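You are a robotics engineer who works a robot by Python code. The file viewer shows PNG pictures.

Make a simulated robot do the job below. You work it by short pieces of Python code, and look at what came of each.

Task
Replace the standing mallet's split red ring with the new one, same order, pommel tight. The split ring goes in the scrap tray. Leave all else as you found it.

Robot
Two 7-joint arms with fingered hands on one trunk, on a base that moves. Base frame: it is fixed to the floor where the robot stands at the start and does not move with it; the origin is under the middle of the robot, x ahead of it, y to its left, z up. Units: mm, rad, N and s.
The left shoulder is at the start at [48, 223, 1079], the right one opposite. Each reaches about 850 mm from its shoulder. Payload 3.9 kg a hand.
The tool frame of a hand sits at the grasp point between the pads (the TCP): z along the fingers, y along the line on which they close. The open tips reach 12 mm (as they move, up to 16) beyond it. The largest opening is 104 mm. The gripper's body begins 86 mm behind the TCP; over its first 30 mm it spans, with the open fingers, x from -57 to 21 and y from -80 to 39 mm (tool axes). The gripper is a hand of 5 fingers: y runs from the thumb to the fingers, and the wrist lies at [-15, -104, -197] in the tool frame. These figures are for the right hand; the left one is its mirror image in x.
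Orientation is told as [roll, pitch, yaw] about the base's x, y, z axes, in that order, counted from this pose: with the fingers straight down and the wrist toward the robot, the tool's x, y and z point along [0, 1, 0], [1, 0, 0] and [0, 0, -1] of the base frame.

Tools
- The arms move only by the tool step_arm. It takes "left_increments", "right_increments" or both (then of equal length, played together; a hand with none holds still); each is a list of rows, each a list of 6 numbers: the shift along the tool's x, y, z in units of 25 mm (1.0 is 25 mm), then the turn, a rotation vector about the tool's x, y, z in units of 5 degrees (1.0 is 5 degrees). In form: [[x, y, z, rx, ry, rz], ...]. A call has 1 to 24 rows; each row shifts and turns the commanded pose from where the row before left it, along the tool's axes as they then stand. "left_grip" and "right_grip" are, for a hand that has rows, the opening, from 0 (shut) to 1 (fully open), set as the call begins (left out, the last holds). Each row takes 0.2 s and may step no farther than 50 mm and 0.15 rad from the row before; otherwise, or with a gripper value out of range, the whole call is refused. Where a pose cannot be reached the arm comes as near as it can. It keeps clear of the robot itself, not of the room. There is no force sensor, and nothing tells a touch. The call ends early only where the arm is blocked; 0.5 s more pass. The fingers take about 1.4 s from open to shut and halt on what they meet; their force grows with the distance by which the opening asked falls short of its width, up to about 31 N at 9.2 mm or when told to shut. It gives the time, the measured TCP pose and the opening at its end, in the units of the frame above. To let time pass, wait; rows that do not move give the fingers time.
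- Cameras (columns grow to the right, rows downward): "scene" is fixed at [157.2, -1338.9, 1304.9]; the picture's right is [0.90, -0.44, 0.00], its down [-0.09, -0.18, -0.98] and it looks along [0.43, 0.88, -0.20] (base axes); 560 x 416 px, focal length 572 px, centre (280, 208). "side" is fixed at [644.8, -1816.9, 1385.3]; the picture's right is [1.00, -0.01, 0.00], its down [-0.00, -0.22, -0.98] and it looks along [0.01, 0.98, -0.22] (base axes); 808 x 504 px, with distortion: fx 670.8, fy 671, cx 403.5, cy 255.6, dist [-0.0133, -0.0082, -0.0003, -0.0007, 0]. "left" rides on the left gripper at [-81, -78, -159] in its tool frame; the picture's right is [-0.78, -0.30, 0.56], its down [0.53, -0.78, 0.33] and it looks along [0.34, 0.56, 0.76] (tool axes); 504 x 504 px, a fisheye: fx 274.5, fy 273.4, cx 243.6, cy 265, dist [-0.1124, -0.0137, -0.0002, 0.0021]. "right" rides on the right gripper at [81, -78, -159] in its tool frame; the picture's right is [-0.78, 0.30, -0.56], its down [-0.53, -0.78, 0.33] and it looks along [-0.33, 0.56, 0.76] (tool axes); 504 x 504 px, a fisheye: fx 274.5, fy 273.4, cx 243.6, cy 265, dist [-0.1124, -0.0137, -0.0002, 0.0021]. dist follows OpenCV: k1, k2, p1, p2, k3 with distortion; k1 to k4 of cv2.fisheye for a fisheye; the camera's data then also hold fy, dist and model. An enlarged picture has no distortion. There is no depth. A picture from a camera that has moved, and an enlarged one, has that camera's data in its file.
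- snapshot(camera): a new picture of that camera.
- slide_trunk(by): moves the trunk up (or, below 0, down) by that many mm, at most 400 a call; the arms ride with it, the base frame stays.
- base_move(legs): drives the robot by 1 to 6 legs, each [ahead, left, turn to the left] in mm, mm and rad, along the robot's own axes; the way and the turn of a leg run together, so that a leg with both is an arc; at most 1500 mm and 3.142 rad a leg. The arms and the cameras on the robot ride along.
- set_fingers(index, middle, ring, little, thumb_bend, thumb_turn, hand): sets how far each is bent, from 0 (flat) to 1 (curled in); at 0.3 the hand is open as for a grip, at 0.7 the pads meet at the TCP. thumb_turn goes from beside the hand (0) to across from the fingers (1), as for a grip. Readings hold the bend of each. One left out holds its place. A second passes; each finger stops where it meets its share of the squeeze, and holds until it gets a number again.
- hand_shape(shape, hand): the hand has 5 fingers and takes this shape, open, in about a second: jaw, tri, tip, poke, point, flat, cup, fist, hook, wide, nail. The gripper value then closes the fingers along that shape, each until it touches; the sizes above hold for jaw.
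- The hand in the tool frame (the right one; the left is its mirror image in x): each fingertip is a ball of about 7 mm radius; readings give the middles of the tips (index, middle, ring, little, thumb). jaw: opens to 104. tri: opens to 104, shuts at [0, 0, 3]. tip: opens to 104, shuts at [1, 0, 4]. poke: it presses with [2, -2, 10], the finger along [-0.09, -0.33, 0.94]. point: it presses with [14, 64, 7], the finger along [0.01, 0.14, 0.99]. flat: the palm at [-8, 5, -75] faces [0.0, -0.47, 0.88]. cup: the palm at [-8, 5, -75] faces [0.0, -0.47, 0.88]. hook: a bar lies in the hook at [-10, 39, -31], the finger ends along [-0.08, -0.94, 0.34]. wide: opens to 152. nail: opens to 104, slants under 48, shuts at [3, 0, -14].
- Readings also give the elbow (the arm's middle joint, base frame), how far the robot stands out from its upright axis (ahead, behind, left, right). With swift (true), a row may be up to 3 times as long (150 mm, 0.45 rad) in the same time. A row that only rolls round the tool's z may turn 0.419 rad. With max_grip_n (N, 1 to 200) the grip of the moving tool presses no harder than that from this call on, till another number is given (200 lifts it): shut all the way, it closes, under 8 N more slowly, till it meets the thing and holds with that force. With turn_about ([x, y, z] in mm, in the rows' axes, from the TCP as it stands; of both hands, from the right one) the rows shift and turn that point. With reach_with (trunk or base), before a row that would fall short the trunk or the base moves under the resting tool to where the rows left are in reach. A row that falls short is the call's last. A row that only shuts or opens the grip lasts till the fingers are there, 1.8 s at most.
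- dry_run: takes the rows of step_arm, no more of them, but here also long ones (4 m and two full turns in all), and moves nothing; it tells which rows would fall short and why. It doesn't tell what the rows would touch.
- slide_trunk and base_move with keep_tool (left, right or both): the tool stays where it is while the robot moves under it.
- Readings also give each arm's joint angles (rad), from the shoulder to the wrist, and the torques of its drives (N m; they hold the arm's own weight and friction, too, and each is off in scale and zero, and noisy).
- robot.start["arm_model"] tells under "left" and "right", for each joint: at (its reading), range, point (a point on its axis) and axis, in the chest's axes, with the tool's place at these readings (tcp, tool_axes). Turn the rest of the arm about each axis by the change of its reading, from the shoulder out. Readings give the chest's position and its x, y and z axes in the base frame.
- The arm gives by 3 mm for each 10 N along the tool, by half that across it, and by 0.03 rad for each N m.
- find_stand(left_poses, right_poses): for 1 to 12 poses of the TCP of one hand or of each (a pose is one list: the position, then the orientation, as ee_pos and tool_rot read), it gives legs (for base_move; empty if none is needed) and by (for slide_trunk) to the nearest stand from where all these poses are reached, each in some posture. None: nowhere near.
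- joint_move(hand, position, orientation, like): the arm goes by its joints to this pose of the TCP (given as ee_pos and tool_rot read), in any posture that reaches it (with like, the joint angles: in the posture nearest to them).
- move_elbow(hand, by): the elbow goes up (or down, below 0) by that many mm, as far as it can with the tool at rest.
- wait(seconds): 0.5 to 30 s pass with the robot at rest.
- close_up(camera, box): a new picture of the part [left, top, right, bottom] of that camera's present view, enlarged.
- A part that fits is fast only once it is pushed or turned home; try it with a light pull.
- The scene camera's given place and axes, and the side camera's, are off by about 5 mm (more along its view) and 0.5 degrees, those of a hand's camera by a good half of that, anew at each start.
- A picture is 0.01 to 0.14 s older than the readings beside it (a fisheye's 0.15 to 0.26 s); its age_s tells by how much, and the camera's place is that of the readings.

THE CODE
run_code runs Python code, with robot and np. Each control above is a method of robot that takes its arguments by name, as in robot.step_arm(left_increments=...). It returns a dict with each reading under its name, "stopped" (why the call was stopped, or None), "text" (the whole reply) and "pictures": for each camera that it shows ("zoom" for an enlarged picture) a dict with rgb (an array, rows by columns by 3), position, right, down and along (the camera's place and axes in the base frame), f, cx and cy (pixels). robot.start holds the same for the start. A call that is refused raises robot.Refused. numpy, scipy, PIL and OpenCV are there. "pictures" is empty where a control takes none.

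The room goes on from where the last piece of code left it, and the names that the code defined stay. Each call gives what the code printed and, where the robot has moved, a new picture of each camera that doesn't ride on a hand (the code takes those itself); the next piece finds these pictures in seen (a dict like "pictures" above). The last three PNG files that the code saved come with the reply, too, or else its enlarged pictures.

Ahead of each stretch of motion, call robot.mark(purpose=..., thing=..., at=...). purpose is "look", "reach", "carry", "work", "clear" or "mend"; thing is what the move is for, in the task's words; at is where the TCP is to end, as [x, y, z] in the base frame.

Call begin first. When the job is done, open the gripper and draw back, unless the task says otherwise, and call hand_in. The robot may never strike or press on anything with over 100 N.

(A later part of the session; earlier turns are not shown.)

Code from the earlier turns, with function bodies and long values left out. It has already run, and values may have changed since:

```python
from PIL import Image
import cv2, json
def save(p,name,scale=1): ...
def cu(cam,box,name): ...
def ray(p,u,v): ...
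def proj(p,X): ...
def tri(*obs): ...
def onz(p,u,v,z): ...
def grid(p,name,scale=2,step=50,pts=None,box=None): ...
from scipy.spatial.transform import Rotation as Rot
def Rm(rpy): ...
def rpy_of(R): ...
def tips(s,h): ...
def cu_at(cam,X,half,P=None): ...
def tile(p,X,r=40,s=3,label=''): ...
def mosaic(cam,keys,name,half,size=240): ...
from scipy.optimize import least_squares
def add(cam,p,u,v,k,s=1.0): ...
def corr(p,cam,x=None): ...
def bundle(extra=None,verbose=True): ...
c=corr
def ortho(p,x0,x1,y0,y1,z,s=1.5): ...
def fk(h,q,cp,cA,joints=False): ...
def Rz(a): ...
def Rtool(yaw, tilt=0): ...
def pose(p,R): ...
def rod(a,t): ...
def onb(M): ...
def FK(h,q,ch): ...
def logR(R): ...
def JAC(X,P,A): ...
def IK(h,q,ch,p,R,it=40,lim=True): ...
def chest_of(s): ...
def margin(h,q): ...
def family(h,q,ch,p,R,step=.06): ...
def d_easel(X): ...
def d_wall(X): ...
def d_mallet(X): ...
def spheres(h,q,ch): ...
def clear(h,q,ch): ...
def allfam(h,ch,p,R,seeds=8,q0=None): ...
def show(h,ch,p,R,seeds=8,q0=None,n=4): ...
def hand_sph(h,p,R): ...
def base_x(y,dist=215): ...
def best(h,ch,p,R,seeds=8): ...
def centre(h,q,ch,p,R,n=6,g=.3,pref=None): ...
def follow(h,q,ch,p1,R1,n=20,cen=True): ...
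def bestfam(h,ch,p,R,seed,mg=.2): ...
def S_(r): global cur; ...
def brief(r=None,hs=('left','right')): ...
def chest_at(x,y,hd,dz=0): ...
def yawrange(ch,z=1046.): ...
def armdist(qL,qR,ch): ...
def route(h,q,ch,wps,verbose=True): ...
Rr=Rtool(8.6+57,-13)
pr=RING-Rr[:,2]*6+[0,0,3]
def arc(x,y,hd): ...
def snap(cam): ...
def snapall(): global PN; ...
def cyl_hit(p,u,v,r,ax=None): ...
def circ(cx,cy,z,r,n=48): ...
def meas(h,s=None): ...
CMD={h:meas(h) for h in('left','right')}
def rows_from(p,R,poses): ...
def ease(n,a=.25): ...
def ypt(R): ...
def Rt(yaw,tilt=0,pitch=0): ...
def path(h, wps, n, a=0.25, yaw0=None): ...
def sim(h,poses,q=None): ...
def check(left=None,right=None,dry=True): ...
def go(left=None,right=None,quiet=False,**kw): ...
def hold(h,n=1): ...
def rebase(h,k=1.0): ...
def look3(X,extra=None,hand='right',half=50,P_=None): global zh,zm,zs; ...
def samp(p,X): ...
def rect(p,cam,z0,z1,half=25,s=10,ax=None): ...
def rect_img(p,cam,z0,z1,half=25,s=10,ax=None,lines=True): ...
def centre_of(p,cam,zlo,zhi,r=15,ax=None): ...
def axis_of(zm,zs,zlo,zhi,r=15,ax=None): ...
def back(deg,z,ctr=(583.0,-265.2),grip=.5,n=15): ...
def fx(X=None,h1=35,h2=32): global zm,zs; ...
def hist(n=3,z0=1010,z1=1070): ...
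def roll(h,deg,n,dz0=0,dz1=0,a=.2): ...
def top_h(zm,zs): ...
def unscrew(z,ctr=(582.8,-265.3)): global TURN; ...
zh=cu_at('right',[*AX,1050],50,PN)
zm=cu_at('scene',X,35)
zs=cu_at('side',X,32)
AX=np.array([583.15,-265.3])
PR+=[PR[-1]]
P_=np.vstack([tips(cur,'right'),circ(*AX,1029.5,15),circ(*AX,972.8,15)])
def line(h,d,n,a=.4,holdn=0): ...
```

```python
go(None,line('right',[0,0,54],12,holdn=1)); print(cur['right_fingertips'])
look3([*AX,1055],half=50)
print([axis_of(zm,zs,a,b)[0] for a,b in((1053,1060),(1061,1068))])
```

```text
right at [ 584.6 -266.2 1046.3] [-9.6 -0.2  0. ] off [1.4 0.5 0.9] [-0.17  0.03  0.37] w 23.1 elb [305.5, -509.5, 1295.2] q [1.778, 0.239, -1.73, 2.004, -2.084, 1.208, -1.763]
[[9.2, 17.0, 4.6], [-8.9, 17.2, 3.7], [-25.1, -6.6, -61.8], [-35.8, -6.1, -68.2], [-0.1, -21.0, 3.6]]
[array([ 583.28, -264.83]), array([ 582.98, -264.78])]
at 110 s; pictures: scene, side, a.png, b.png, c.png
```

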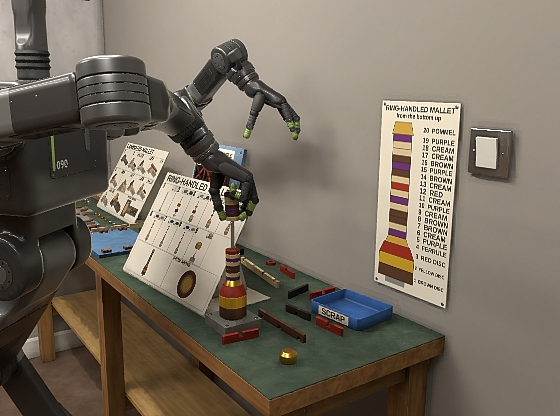

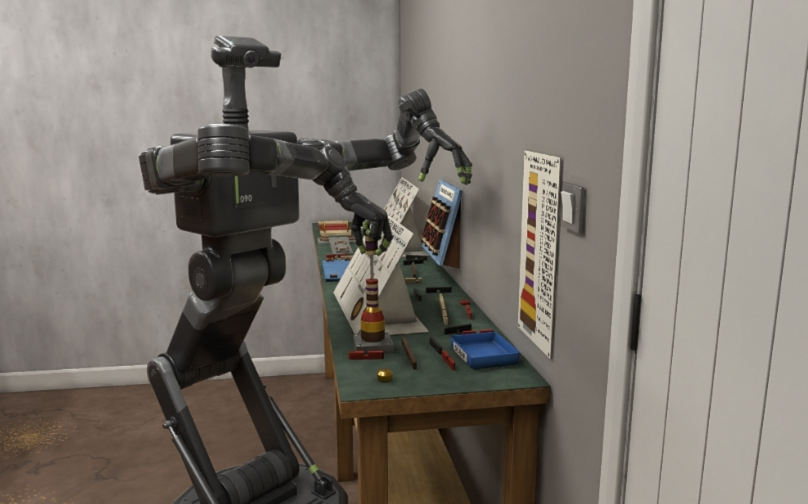

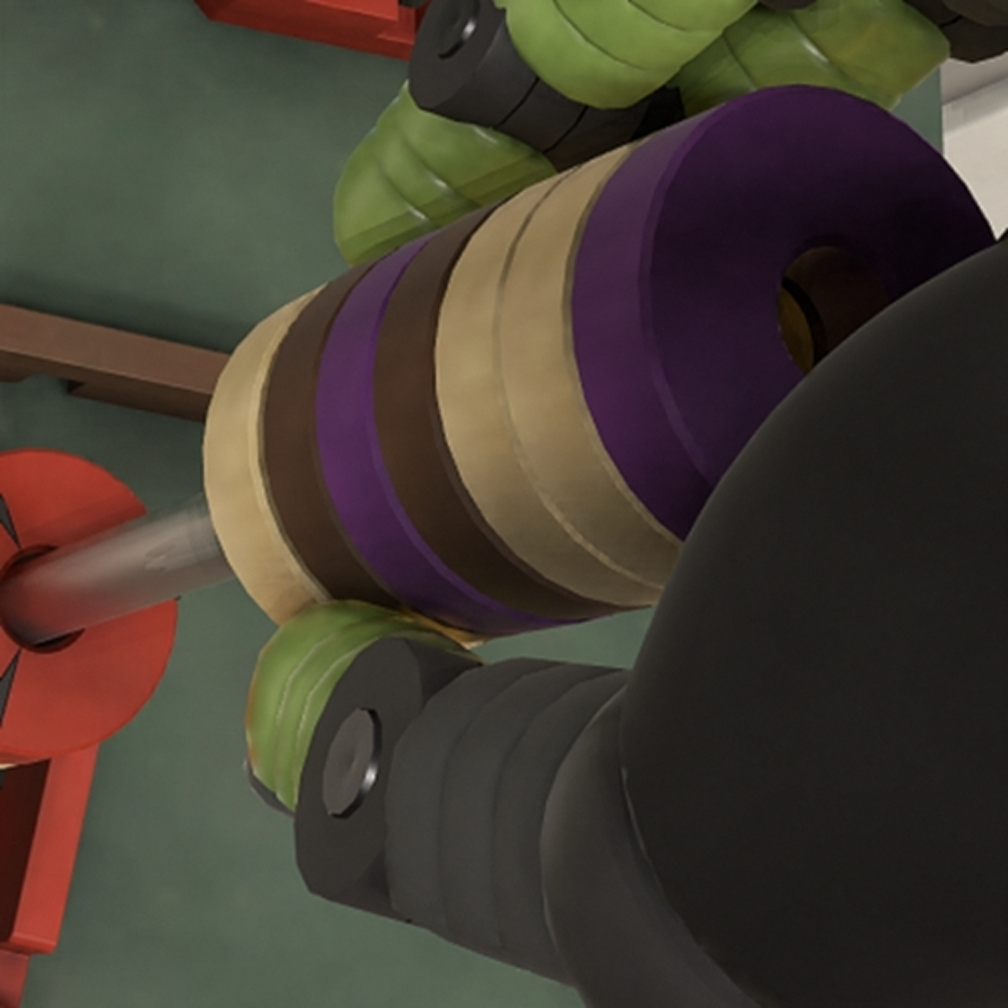

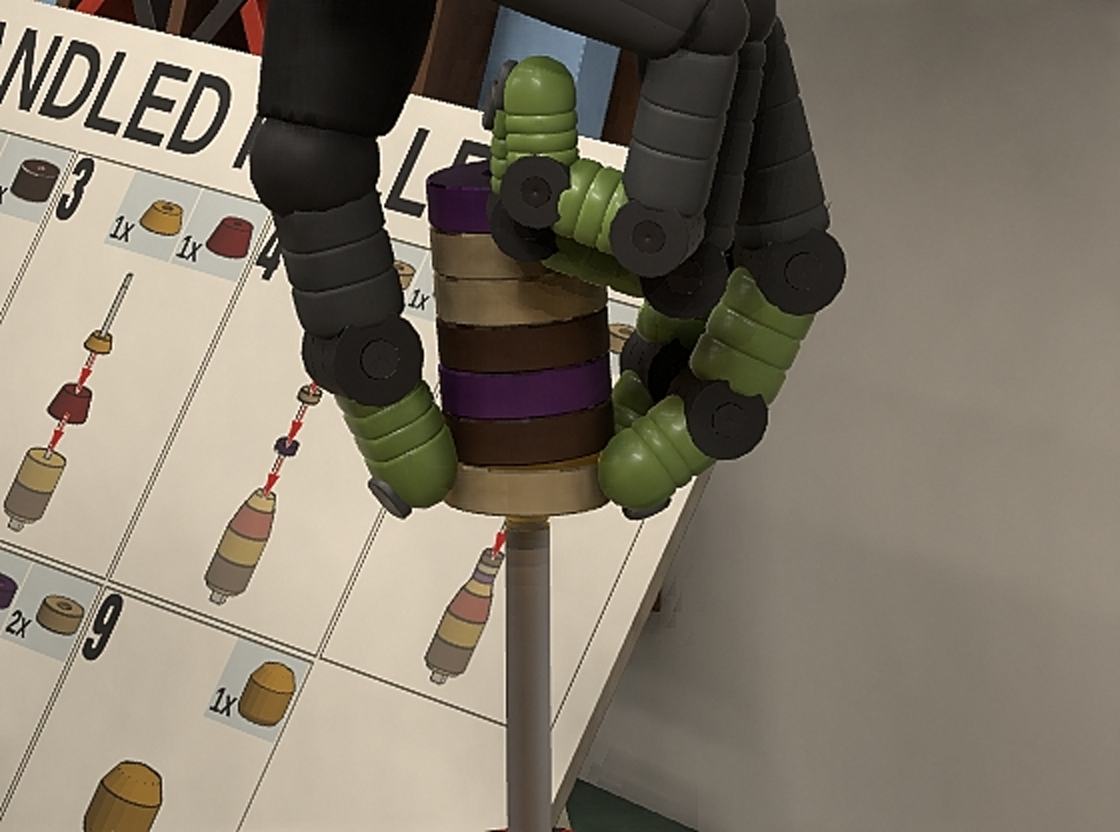

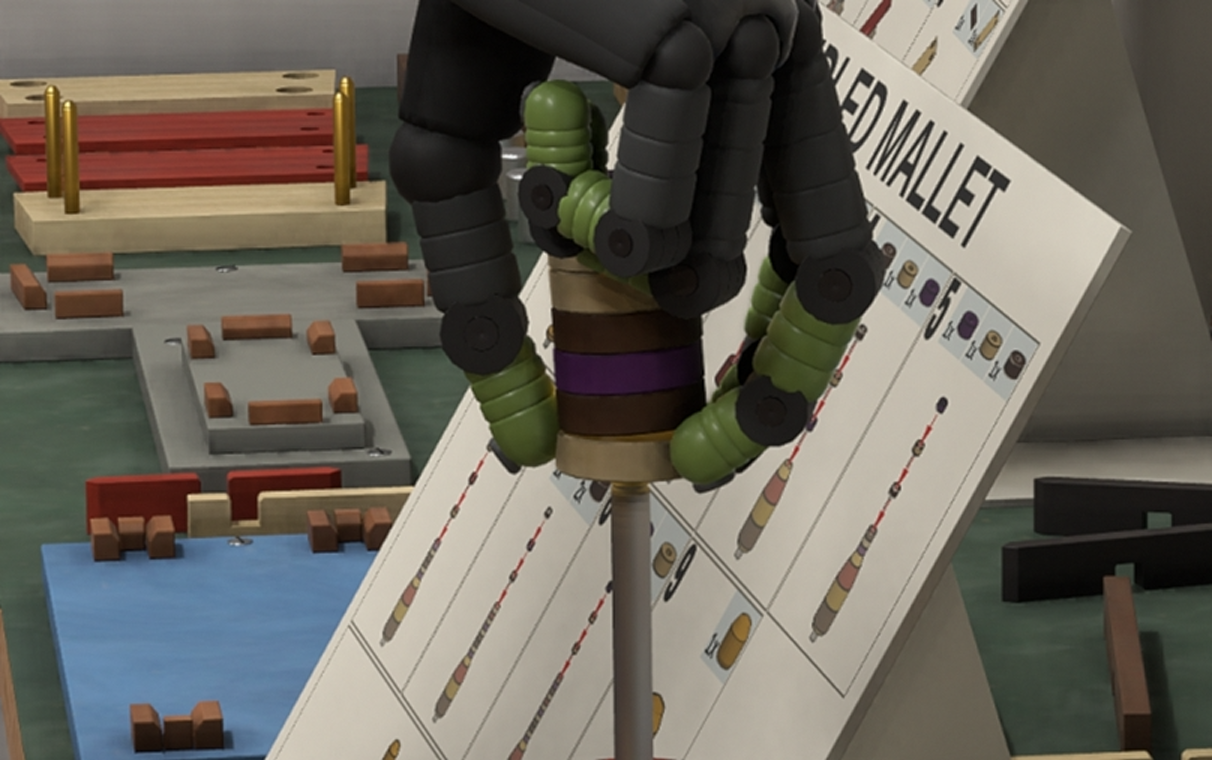

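```python
def stack_img(ax,zb,name='a.png',prev=None):
    X=[*ax,zb+25]; a=cu_at('scene',X,35); b=cu_at('side',X,32)
    im=np.hstack([rect_img(b,'side',zb-15,zb+62,26,7,ax),rect_img(a,'scene',zb-15,zb+62,26,7,ax)])
    Image.fromarray(im if prev is None else np.hstack([prev,im])).save(name)
    return im,a,b
im0,a,b=stack_img(AX,1037)
print([centre_of(b,'side',z_,z_+5)[0].round(2) for z_ in(1046,1054,1062)],[centre_of(a,'scene',z_,z_+5)[0].round(2) for z_ in(1046,1054,1062)])
S_(robot.wait(seconds=2))
im1,a,b=stack_img(AX,1037,prev=im0)
print([centre_of(b,'side',z_,z_+5)[0].round(2) for z_ in(1046,1054,1062)],[centre_of(a,'scene',z_,z_+5)[0].round(2) for z_ in(1046,1054,1062)])
zh1=zh; snapall(); zh=cu_at('right',[*AX,1055],50,PN); grid(zh,'b.png',2,0)
```

```text
[np.float64(0.55), np.float64(0.15), np.float64(-0.15)] [np.float64(0.25), np.float64(-0.05), np.float64(-0.35)]
[np.float64(0.85), np.float64(0.55), np.float64(0.25)] [np.float64(0.25), np.float64(0.25), np.float64(-0.05)]
at 112 s; pictures: scene, side, a.png, b.png
```

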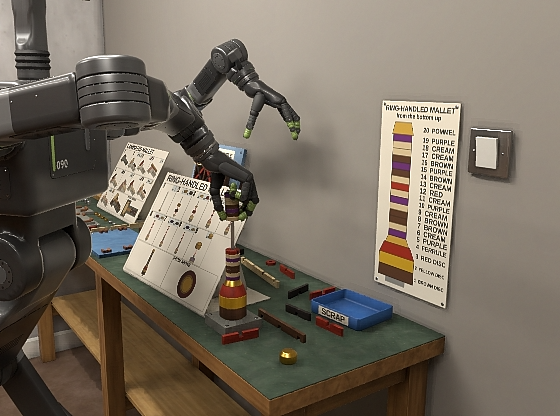

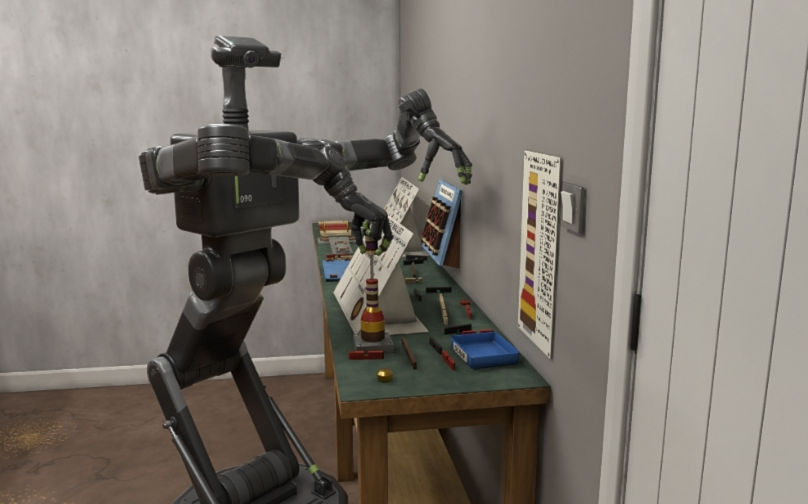

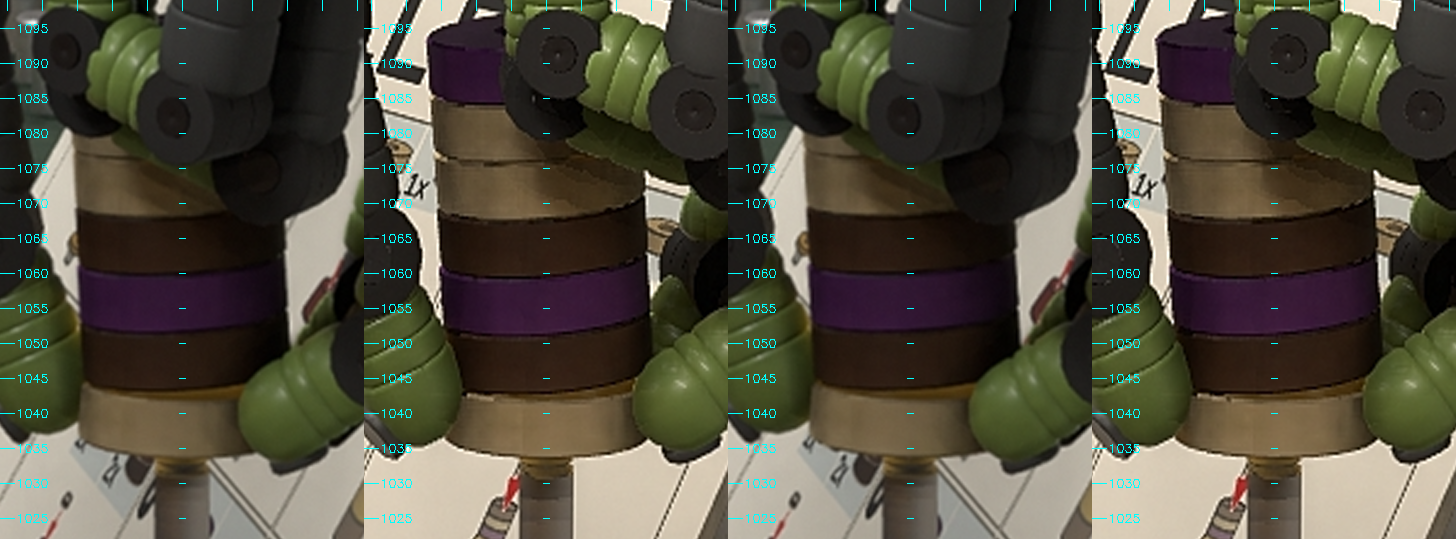

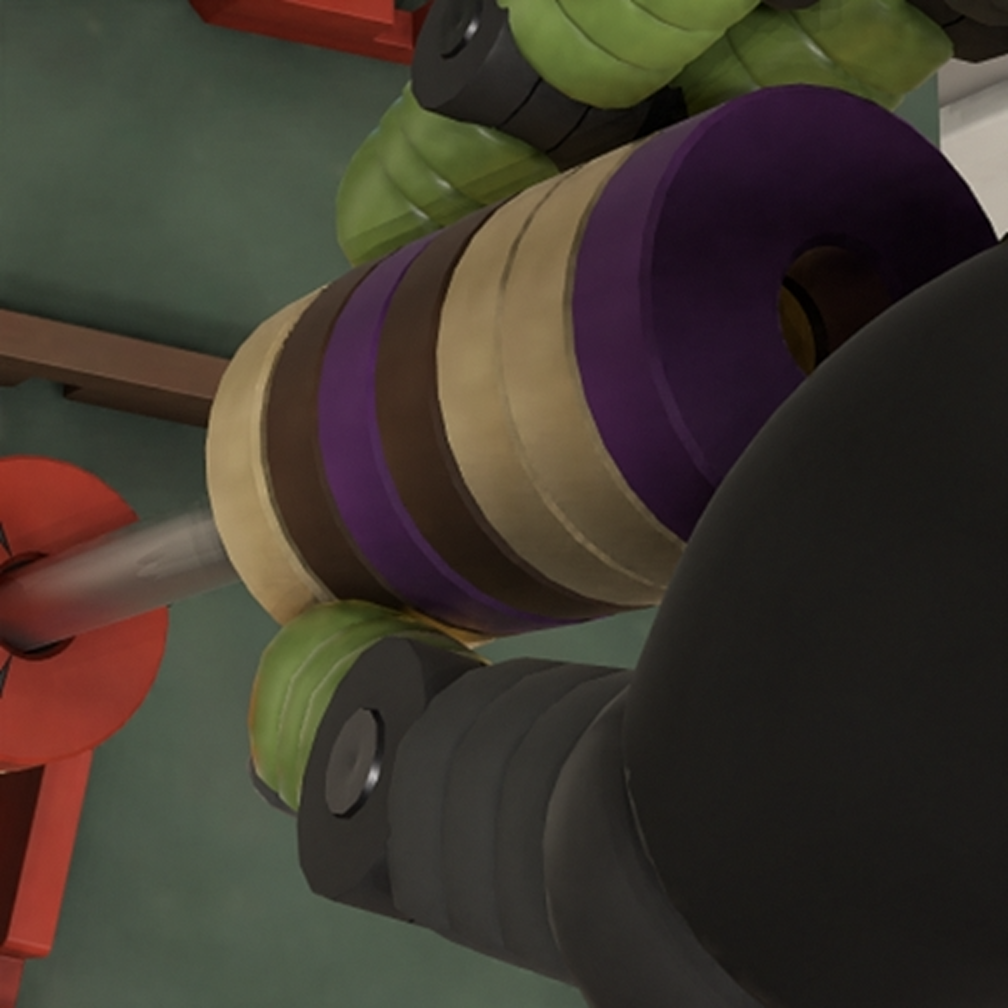

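```python
def norm_img(p,ref):
    s=ref['f']/p['f']; M=np.array([[s,0,ref['cx']-s*p['cx']],[0,s,ref['cy']-s*p['cy']]])
    return cv2.warpAffine(p['rgb'],M,ref['rgb'].shape[1::-1],flags=cv2.INTER_CUBIC)
def shift(A,B,box):
    x0,y0,x1,y1=box; g=lambda I:cv2.GaussianBlur(cv2.cvtColor(I,cv2.COLOR_RGB2GRAY).astype(np.float32),(0,0),1)
    a,b=g(A),g(B); m=np.zeros(a.shape,np.uint8); m[y0:y1,x0:x1]=1
    W=np.array([[1,0,x0],[0,1,y0]],np.float32)
    try: cc,W=cv2.findTransformECC(a[y0:y1,x0:x1],b,W,cv2.MOTION_TRANSLATION,(3,100,1e-6),None,1)
    except Exception as e: return None
    return (W[:,2]-[x0,y0]).round(2)
REF=zh; REFBOX=None
u,v=proj(PN['right'],[*AX,1055]); REFBOX=[float(u-50),float(v-50),float(u+50),float(v+50)]
BOXES=dict(top=(275,70,400,230),mid=(205,110,290,270),low=(100,190,150,290),index=(165,20,240,110),thumb=(120,320,200,410))
def creep(p=None):
    p=p or robot.close_up(camera='right',box=REFBOX)['pictures']['zoom']; B=norm_img(p,REF)
    print({k:shift(REF['rgb'],B,b) for k,b in BOXES.items()}); return p
creep(zh1); creep(); print(REF['f'])
```

```text
{'top': array([ 0.87, -0.01]), 'mid': array([0.6 , 0.07]), 'low': array([ 0.03, -0.2 ]), 'index': array([ 0.01, -0.08]), 'thumb': array([0.02, 0.05])}
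{'top': array([ 0.01, -0.01]), 'mid': array([0., 0.]), 'low': array([-0.01, -0.  ]), 'index': array([0.01, 0.01]), 'thumb': array([-0.  , -0.01])}
1273.6
at 112 s; pictures: 280_zoom.png
```

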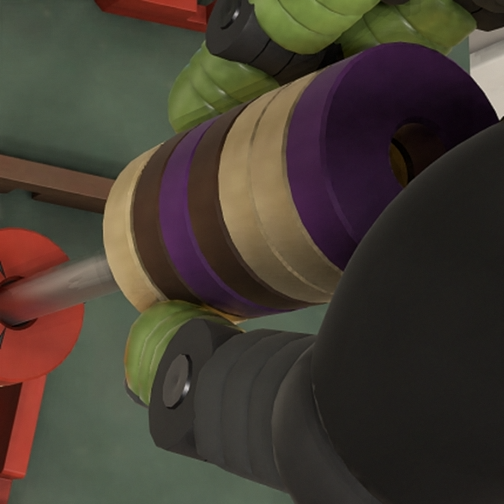

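```python
def edge_fit(views,model,x0,win=(6,3,2),prior=None):
    # model(x,q)-> list of (N,3) polylines; snaps to the strongest colour edge along the normal
    x=np.array(x0,float)
    for w in win:
        data=[]
        for p,cam,sel in views:
            q=c(p,cam); im=cv2.GaussianBlur(p['rgb'].astype(np.float32),(0,0),.7); H,W_=im.shape[:2]
            sc=q['f']/np.linalg.norm(np.mean(model(x,q,cam)[0],0)-q['position'])/4
            for j,L in enumerate(model(x,q,cam)):
                uv=proj(q,L); t=np.gradient(uv,axis=0); t/=np.linalg.norm(t,axis=1)[:,None]+1e-9; nrm=np.c_[t[:,1],-t[:,0]]
                ss=np.linspace(-w*sc,w*sc,41); pts=(uv[:,None]+ss[None,:,None]*nrm[:,None]).astype(np.float32)
                col=cv2.remap(im,pts[...,0],pts[...,1],cv2.INTER_LINEAR); g=np.linalg.norm(np.gradient(col,ss,axis=1),axis=2)
                for i in range(len(uv)):
                    if not(3<uv[i,0]<W_-3 and 3<uv[i,1]<H-3): continue
                    cc=col[i]; 
                    if ((cc[:,1]>cc[:,0]*1.04)&(cc[:,1]>cc[:,2]*1.6)).any(): continue
                    if sel is not None and not sel(L[i],uv[i]): continue
                    k=np.argmax(g[i]*np.exp(-.5*(ss/(w*sc))**2))
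                    if g[i,k]>2.5 and 0<k<40: data.append((len(data),p,cam,j,i,uv[i]+ss[k]*nrm[i],nrm[i],sc*4))
        def res(x):
            r=[]; cache={}
            for _,p,cam,j,i,pt,nr,sc in data:
                if id(p) not in cache: q=c(p,cam); cache[id(p)]=[proj(q,L) for L in model(x,q,cam)]
                r.append((cache[id(p)][j][i]-pt)@nr/sc)
            return np.r_[r,prior(x)] if prior else np.array(r)
        s=least_squares(res,x,loss='cauchy',f_scale=.15); x=s.x
    return x,float(np.median(np.abs(s.fun))),len(data)
def cyl_lines(ctr,axd,q,hs,r=15,top=None,sil=None):
    axd=axd/np.linalg.norm(axd); v=q['position']-ctr; v=v-(v@axd)*axd; D=np.linalg.norm(v); v/=D; w=np.cross(axd,v); a0=np.arccos(r/D); out=[]
    for h_ in hs:
        a=np.linspace(-a0*.85,a0*.85,21); out.append(ctr+h_*axd+r*(np.outer(np.cos(a),v)+np.outer(np.sin(a),w)))
    if top is not None:
        a=np.linspace(a0*1.1,2*np.pi-a0*1.1,21); out.append(ctr+top*axd+r*(np.outer(np.cos(a),v)+np.outer(np.sin(a),w)))
    if sil is not None:
        for sg in(-1,1): out.append(ctr+np.outer(np.linspace(*sil,max(5,int((sil[1]-sil[0])/1.5))),axd)+r*(np.cos(a0)*v+sg*np.sin(a0)*w))
    return out
def stack_model(x,q,cam):
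    ctr=x[:3]; axd=np.array([x[3]/57.3,x[4]/57.3,1])
    if cam in('scene','side'): return cyl_lines(ctr,axd,q,[8.1,16.2,24.3],14.9,None,(2,26))
    return cyl_lines(ctr,axd,q,[8.1,16.2,24.3,32.4,40.5],14.9,48.4,(2,46))
def overlay(p,cam,lines,name,s=2): grid(p,name,s,0,proj(c(p,cam),np.vstack(lines)))
xs,e,n=edge_fit([(a,'scene',None),(b,'side',None)],stack_model,[583.7,-264.8,1046,-2,2]); print('fixed',xs.round(2),e,n)
xh,e,n=edge_fit([(zh,'right',None)],stack_model,xs+[-.5,1.5,-1,0,0],win=(8,5,3,2)); print('hand',xh.round(2),e,n)
overlay(a,'scene',stack_model(xs,c(a,'scene'),'scene'),'a.png'); overlay(zh,'right',stack_model(xh,c(zh,'right'),'right'),'b.png')
```

```text
fixed [ 584.17 -265.16 1046.18   -2.62    2.4 ] 0.07490117491416687 172
hand [ 584.64 -264.68 1045.98   -2.2     1.51] 0.07220640909343476 134
at 112 s; pictures: a.png, b.png
```

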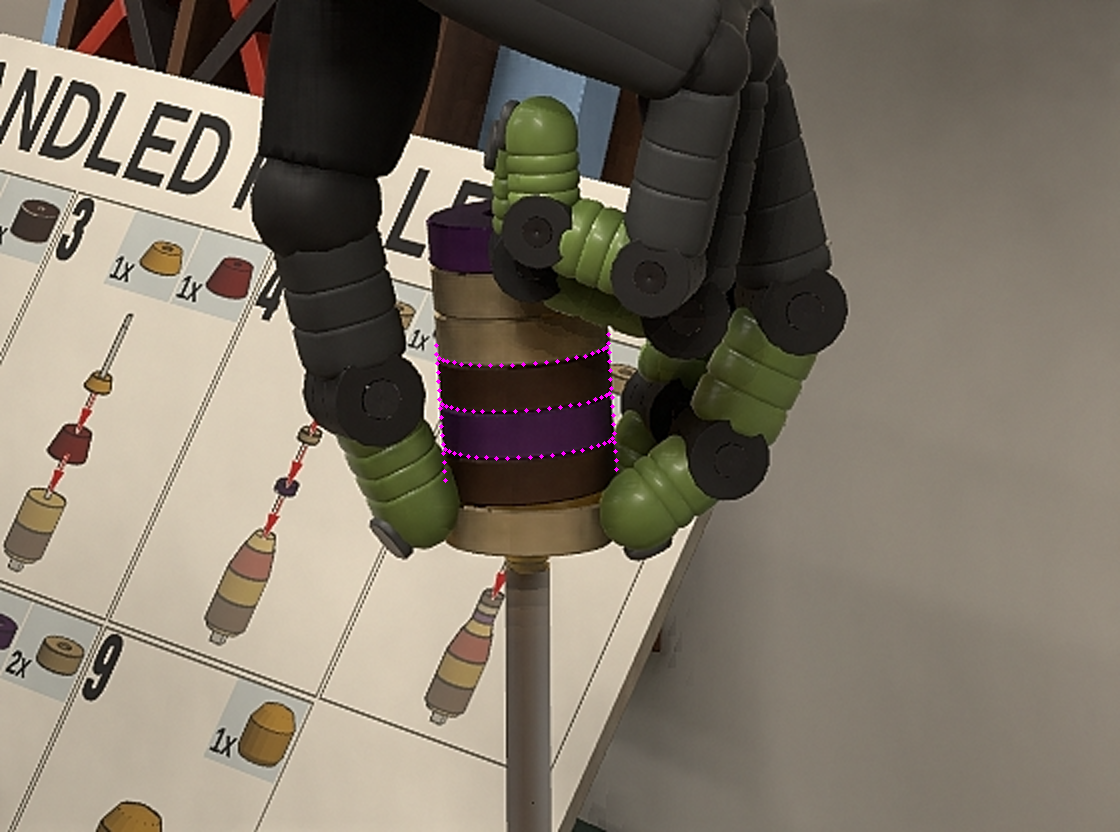

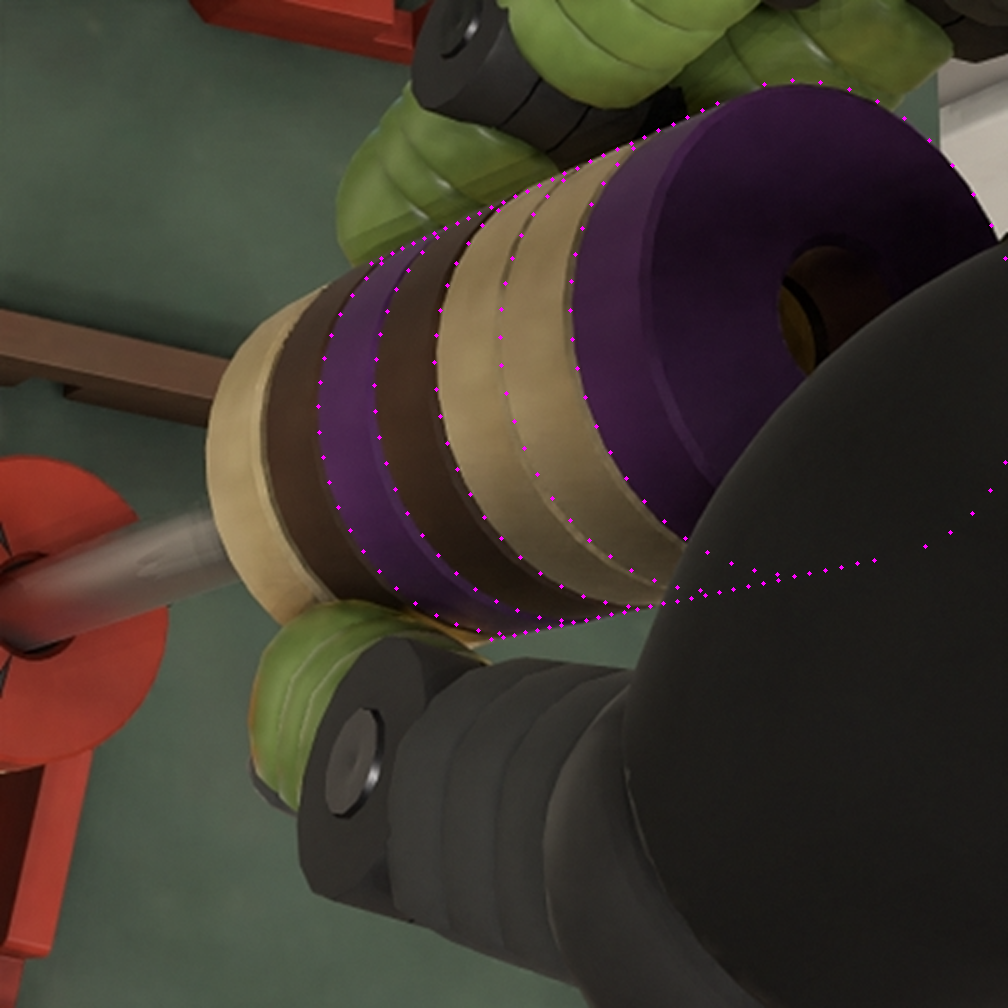

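```python
STK=dict(cmd=(CMD['right'][0].copy(),CMD['right'][1].copy()),x=(xs+xh)/2)
ch=chest_of(cur); qL=np.array(cur['left_joint angles']); X,T,_,_=FK('left',qL,ch); print(X,cur['left_ee_pos'],cur['chest position'])
F=family('left',qL,ch,X,T,.1)
RmL=Rtool(-20,-13)
W=[('over',[*AX,1075],RmL),('split',[*AX,965],RmL),('over',[*AX,1075],RmL),('overtray',[800,-335,1050],Rtool(-35,-13)),('tray',[835,-330,812],Rtool(-35,-13)),('overtray',[830,-290,1100],Rtool(0,-13)),('up',pr+[-25,0,300],Rtool(40,-13)),('mid',pr+[-15,0,120],Rr),('ring',pr-[0,0,10],Rr)]
for q in F[::5]: print(q.round(2),FK('left',q,ch)[2][3].round())
for j3 in(-1.6,-2.1):
    q=min(F,key=lambda q:abs(q[2]-j3)); print('==',q.round(2),FK('left',q,ch)[2][3].round()); route('left',q,ch,W)
```

```text
[ 764.30707972  -71.37177933 1191.39345216] [764.6, -72.5, 1191.8] [219.7, -63.4, 1234.2]
[ 2.93  1.41 -2.48  2.14  1.53 -1.29  1.03] [ 625.  309. 1293.]
[ 2.6   1.45 -2.12  2.14  1.5  -1.36  1.03] [ 633.  305. 1275.]
[ 2.26  1.46 -1.76  2.14  1.48 -1.41  1.03] [ 638.  301. 1264.]
[ 1.92  1.46 -1.39  2.14  1.46 -1.44  1.02] [ 642.  297. 1254.]
[ 1.58  1.45 -1.03  2.14  1.44 -1.49  1.02] [ 647.  293. 1243.]
[ 1.25  1.41 -0.66  2.14  1.41 -1.55  1.01] [ 654.  285. 1226.]
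[ 0.97  1.29 -0.31  2.14  1.35 -1.69  0.98] [ 666.  263. 1193.]
[ 0.86  1.04 -0.04  2.14  1.2  -1.95  0.9 ] [ 682.  209. 1138.]
== [ 2.12  1.47 -1.61  2.14  1.47 -1.42  1.02] [ 640.  300. 1260.]
over      err 0.000 mg 0.11 [ 1.87  0.62 -1.75  2.35  1.08 -1.56  2.18] elb [ 711.   43. 1310.] {'easel': 83, 'wall': 89, 'mallet': 130}
split     err 0.000 mg 0.16 [ 1.64  0.58 -1.95  2.31  0.71 -1.5   2.31] elb [ 717.   23. 1244.] {'easel': 41, 'wall': 116, 'mallet': 39}
over      err 0.000 mg 0.16 [ 1.87  0.62 -1.75  2.35  1.08 -1.56  2.18] elb [ 711.   43. 1310.] {'easel': 43, 'wall': 116, 'mallet': 42}
overtray  err 0.000 mg 0.19 [ 1.75  0.73 -1.8   1.59  1.21 -0.94  1.2 ] elb [ 721.   73. 1272.] {'easel': 76, 'wall': 76, 'mallet': 115}
tray      err 0.000 mg 0.66 [ 1.31  0.58 -1.9   1.18  0.92 -0.5   1.28] elb [ 708.   30. 1152.] {'easel': 26, 'wall': 40, 'mallet': 116}
overtray  err 0.000 mg 0.60 [ 1.8   0.72 -1.71  1.64  1.07 -1.41  1.74] elb [ 718.   72. 1287.] {'easel': 25, 'wall': 41, 'mallet': 112}
up        err 0.000 mg 0.17 [ 1.99  1.69 -1.69  2.23  1.01 -1.84  1.85] elb [ 594.  344. 1222.] {'easel': 78, 'wall': 31, 'mallet': 208}
mid       err 0.000 mg 0.18 [ 1.66  1.46 -2.04  2.06  0.85 -1.65  2.63] elb [ 646.  294. 1228.] {'easel': 40, 'wall': 30, 'mallet': 263}
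ring      err 0.000 mg 0.15 [ 1.4   1.23 -2.17  1.77  0.76 -1.33  2.85] elb [ 683.  236. 1199.] {'easel': 29, 'wall': 16, 'mallet': 261}
== [ 2.6   1.45 -2.12  2.14  1.5  -1.36  1.03] [ 633.  305. 1275.]
over      err 0.000 mg 0.11 [ 2.19  0.53 -2.07  2.35  1.15 -1.29  2.32] elb [ 678.   39. 1392.] {'easel': 83, 'wall': 89, 'mallet': 130}
split     err 0.000 mg 0.16 [ 1.91  0.44 -2.23  2.31  0.78 -1.3   2.53] elb [ 697.  -10. 1321.] {'easel': 41, 'wall': 136, 'mallet': 39}
over      err 0.000 mg 0.16 [ 2.19  0.52 -2.07  2.35  1.15 -1.29  2.32] elb [ 678.   39. 1393.] {'easel': 43, 'wall': 136, 'mallet': 42}
overtray  err 0.000 mg 0.19 [ 2.    0.64 -2.19  1.59  1.36 -0.72  1.28] elb [ 706.   58. 1333.] {'easel': 79, 'wall': 76, 'mallet': 115}
tray      err 0.000 mg 0.33 [ 1.47  0.5  -2.23  1.18  0.94 -0.37  1.52] elb [ 710.    4. 1189.] {'easel': 26, 'wall': 40, 'mallet': 116}
overtray  err 0.000 mg 0.36 [ 2.04  0.66 -2.07  1.64  1.23 -1.22  1.83] elb [ 703.   66. 1346.] {'easel': 26, 'wall': 41, 'mallet': 114}
up        err 0.000 mg 0.11 [ 2.49  1.72 -2.14  2.23  0.96 -1.9   1.81] elb [ 598.  339. 1201.] {'easel': 98, 'wall': 31, 'mallet': 208}
mid       err 0.000 mg 0.02 [ 2.11  1.4  -2.55  2.06  0.9  -1.58  2.69] elb [ 652.  286. 1252.] {'easel': 41, 'wall': 30, 'mallet': 264}
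ring      err 0.000 mg 0.00 [ 1.67  1.12 -2.56  1.77  0.85 -1.22  2.97] elb [ 699.  206. 1230.] {'easel': 29, 'wall': 16, 'mallet': 262}
at 112 s; pictures: none, as the robot has not moved
```

```python
robot.mark(purpose='reach',thing='split red ring',at=[583,-265,965])
r=S_(robot.move_elbow(hand='left',by=18)); brief(hs=('left',))
r=S_(robot.hand_shape(shape='nail',hand='left')); print(r['left_fingertips'],r['left_bend'],r['left_grip_width'])
creep();
```

```text
stopped None t 112.8 chest [218.7, -62.4, 1237.6] base [240.8, -82.5, -0.709]
left [764.5, -72.5, 1191.8] [-12.9  -0.1 -25.2] w 103.6 q [1.749, 1.463, -1.225, 2.143, 1.449, -1.454, 1.021] elb [638.6, 293.0, 1255.4]
[[0.1, 57.0, 3.1], [9.0, -2.9, -43.3], [24.7, -7.1, -50.0], [37.3, -9.1, -56.4], [-0.2, -59.2, 2.0]] [0.3, 0.9, 0.92, 0.92, 0.3, 0.97] 103.5
{'top': array([-0.23,  0.2 ]), 'mid': array([-0.14,  0.16]), 'low': array([-0.05, -0.34]), 'index': array([-0.01, -0.06]), 'thumb': array([ 0.01, -0.04])}
at 114 s; pictures: scene, side, 283_zoom.png
```

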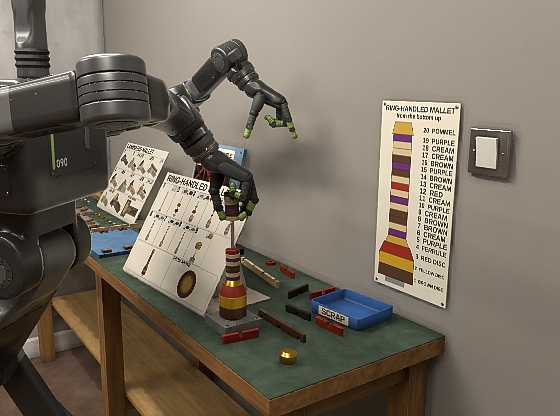

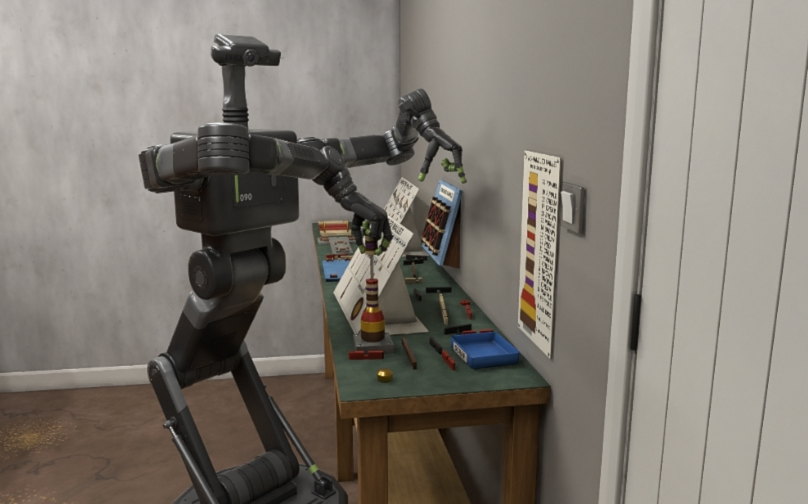

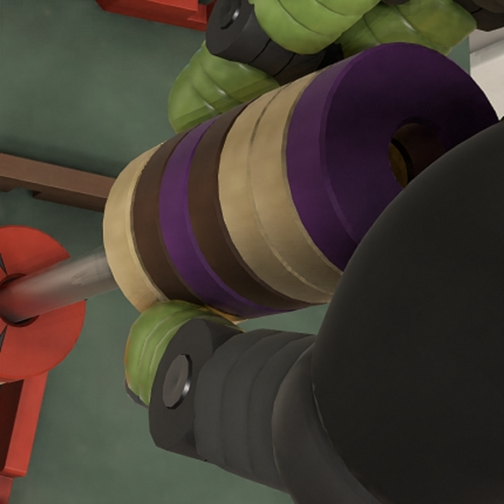

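```python
rebase('left',.5)
Rfix=Rot.from_rotvec(np.radians([1.7,2.2,0])).as_matrix()@CMD['right'][1]; yf=ypt(Rfix); print(yf,ypt(CMD['right'][1]))
p0=CMD['right'][0]
PR=path('right',[(p0[0],p0[1],1064,-10,0,0),(584,-300,1090,*yf),(590,-480,1135,*yf)],24,a=.35)
PL=hold('left',5)+path('left',[(680,-190,1160,-22,-18),(*AX,1080,-20,-22)],19,a=.35)
Q=check(PL,PR); print(np.array([p for p,R in PR[:9]]).round(1))
for yw,tl in[(-20,-22),(0,-22),(-35,-22)]:
    RmL=Rtool(yw,tl); print(yw,tl)
    route('left',Q['left'][-1],chest_of(cur),[('split',[*AX,965],RmL),('over',[*AX,1075],RmL),('overtray',[800,-335,1050],Rtool(-35,-22)),('tray',[835,-330,812],Rtool(-35,-22))])
```

```text
(np.float64(-10.027760903325785), np.float64(1.2917495751108907), np.float64(2.462196245274996)) (np.float64(-9.999999999999998), np.float64(0.0), np.float64(0.0))
left err 0.000 mg 0.10 [ 1.55  0.73 -1.46  2.42  0.89 -1.64  2.11] elb [ 722.   73. 1232.] {'easel': 61, 'wall': 79, 'mallet': 132} step 20.7 mm 0.014 rad
right err 0.000 mg 0.43 [ 1.83  0.61 -1.62  1.64 -1.65  1.12 -2.57] elb [ 201. -562. 1308.] {'easel': 121, 'wall': 309, 'mallet': 106} step 15.1 mm 0.019 rad
arm distance 76
every row is in reach
left fingertips at the last pose, as now bent (base frame): [[639.0, -287.0, 1077.0], [590.0, -243.0, 1117.0], [592.0, -225.0, 1117.0], [595.0, -211.0, 1118.0], [529.0, -247.0, 1078.0]]
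right fingertips at the last pose, as now bent (base frame): [[611.0, -473.0, 1132.0], [607.0, -491.0, 1131.0], [584.0, -505.0, 1198.0], [582.0, -516.0, 1204.0], [571.0, -476.0, 1134.0]]
[[ 583.2 -266.7 1046.8]
 [ 583.2 -266.7 1051. ]
 [ 583.2 -266.7 1057.5]
 [ 583.2 -266.7 1064.8]
 [ 583.3 -270.7 1072.5]
 [ 583.5 -280.8 1080.4]
 [ 583.9 -294.2 1087.4]
 [ 584.2 -306.3 1092.8]
 [ 584.5 -318.2 1098. ]]
-20 -22
split     err 0.000 mg 0.09 [ 1.31  0.73 -1.68  2.36  0.49 -1.51  2.18] elb [ 714.   80. 1166.] {'easel': 25, 'wall': 107, 'mallet': 45}
over      err 0.000 mg 0.09 [ 1.54  0.73 -1.47  2.42  0.87 -1.63  2.12] elb [ 722.   73. 1229.] {'easel': 27, 'wall': 107, 'mallet': 48}
overtray  err 0.000 mg 0.12 [ 1.49  0.8  -1.48  1.59  1.16 -0.94  1.12] elb [ 721.   97. 1218.] {'easel': 55, 'wall': 70, 'mallet': 114}
tray      err 0.000 mg 0.93 [ 1.12  0.63 -1.59  1.13  1.05 -0.45  1.  ] elb [ 697.   58. 1114.] {'easel': 13, 'wall': 35, 'mallet': 126}
0 -22
split     err 0.000 mg 0.10 [ 1.3   0.55 -1.68  2.31  0.55 -1.85  2.52] elb [ 706.   23. 1156.] {'easel': 22, 'wall': 108, 'mallet': 45}
over      err 0.000 mg 0.01 [ 1.49  0.54 -1.43  2.37  0.89 -1.99  2.46] elb [ 713.   11. 1215.] {'easel': 24, 'wall': 124, 'mallet': 48}
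overtray  err 0.000 mg 0.07 [ 1.46  0.8  -1.43  1.59  1.15 -0.97  1.11] elb [ 721.   96. 1211.] {'easel': 53, 'wall': 70, 'mallet': 108}
tray      err 0.000 mg 0.93 [ 1.1   0.63 -1.54  1.13  1.04 -0.47  0.97] elb [ 695.   60. 1109.] {'easel': 8, 'wall': 35, 'mallet': 126}
-35 -22
split     err 0.000 mg 0.09 [ 1.31  0.85 -1.67  2.34  0.53 -1.23  1.89] elb [ 714.  118. 1174.] {'easel': 26, 'wall': 104, 'mallet': 45}
over      err 0.000 mg 0.11 [ 1.57  0.86 -1.5   2.4   0.93 -1.35  1.82] elb [ 721.  115. 1235.] {'easel': 28, 'wall': 102, 'mallet': 48}
overtray  err 0.000 mg 0.15 [ 1.52  0.8  -1.52  1.59  1.18 -0.93  1.13] elb [ 722.   97. 1223.] {'easel': 57, 'wall': 70, 'mallet': 118}
tray      err 0.000 mg 0.93 [ 1.14  0.63 -1.63  1.13  1.05 -0.43  1.02] elb [ 699.   57. 1119.] {'easel': 17, 'wall': 35, 'mallet': 126}
at 114 s; pictures: scene, side
```

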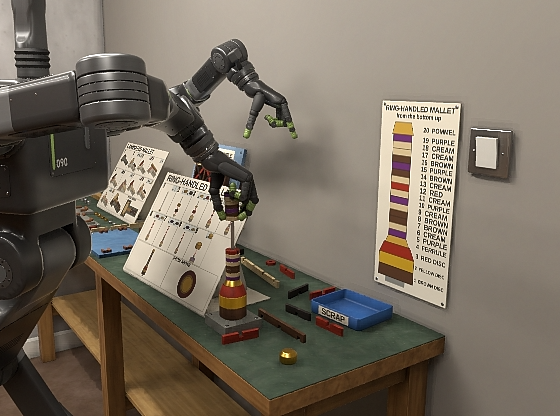

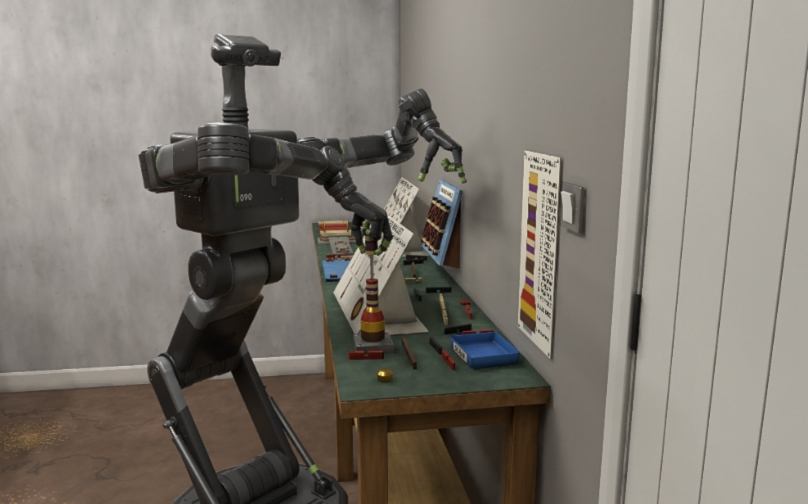

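```python
PL=hold('left',5)+path('left',[(680,-190,1160,-28,-16),(*AX,1070,-30,-18)],19,a=.35)
robot.mark(purpose='carry',thing='the seven rings above the split ring',at=[590,-480,1135])
go(PL,PR,left_grip=.42)
print(cur['left_fingertips'],cur['left_bend'],cur['chest position'])
creep()
look3([*AX,1075],hand='left',half=60,P_=np.vstack([tips(cur,'left'),circ(*AX,1042.6,2.8,12),circ(*AX,972.8,15)]))
```

```text
left at [ 584.5 -265.6 1068.6] [-29.8 -17.9   0.1] off [ 1.3 -0.3 -1.4] [0.16 0.04 0.21] w 43.7 elb [720.9, 85.3, 1227.7] q [1.534, 0.78, -1.447, 2.389, 0.922, -1.529, 1.881]
right at [ 590.9 -480.  1137. ] [-9.7  1.2  2.5] off [ 0.9 -0.   2. ] [-0.08  0.07  0.35] w 23.1 elb [201.8, -564.3, 1307.4] q [1.84, 0.599, -1.614, 1.642, -1.644, 1.127, -2.567]
[[-0.9, 29.3, -13.8], [8.8, -4.0, -47.0], [24.9, -7.2, -55.1], [36.2, -8.4, -61.9], [-1.8, -30.1, -15.4]] [0.62, 0.93, 0.95, 0.96, 0.41, 1.0] [218.8, -65.2, 1235.4]
{'top': array([4.74, 3.27]), 'mid': array([3.12, 3.68]), 'low': array([ 0.22, -0.35]), 'index': array([15.3 ,  4.39]), 'thumb': array([-0.04,  0.75])}
at 120 s; pictures: scene, side, a.png, b.png, c.png
```

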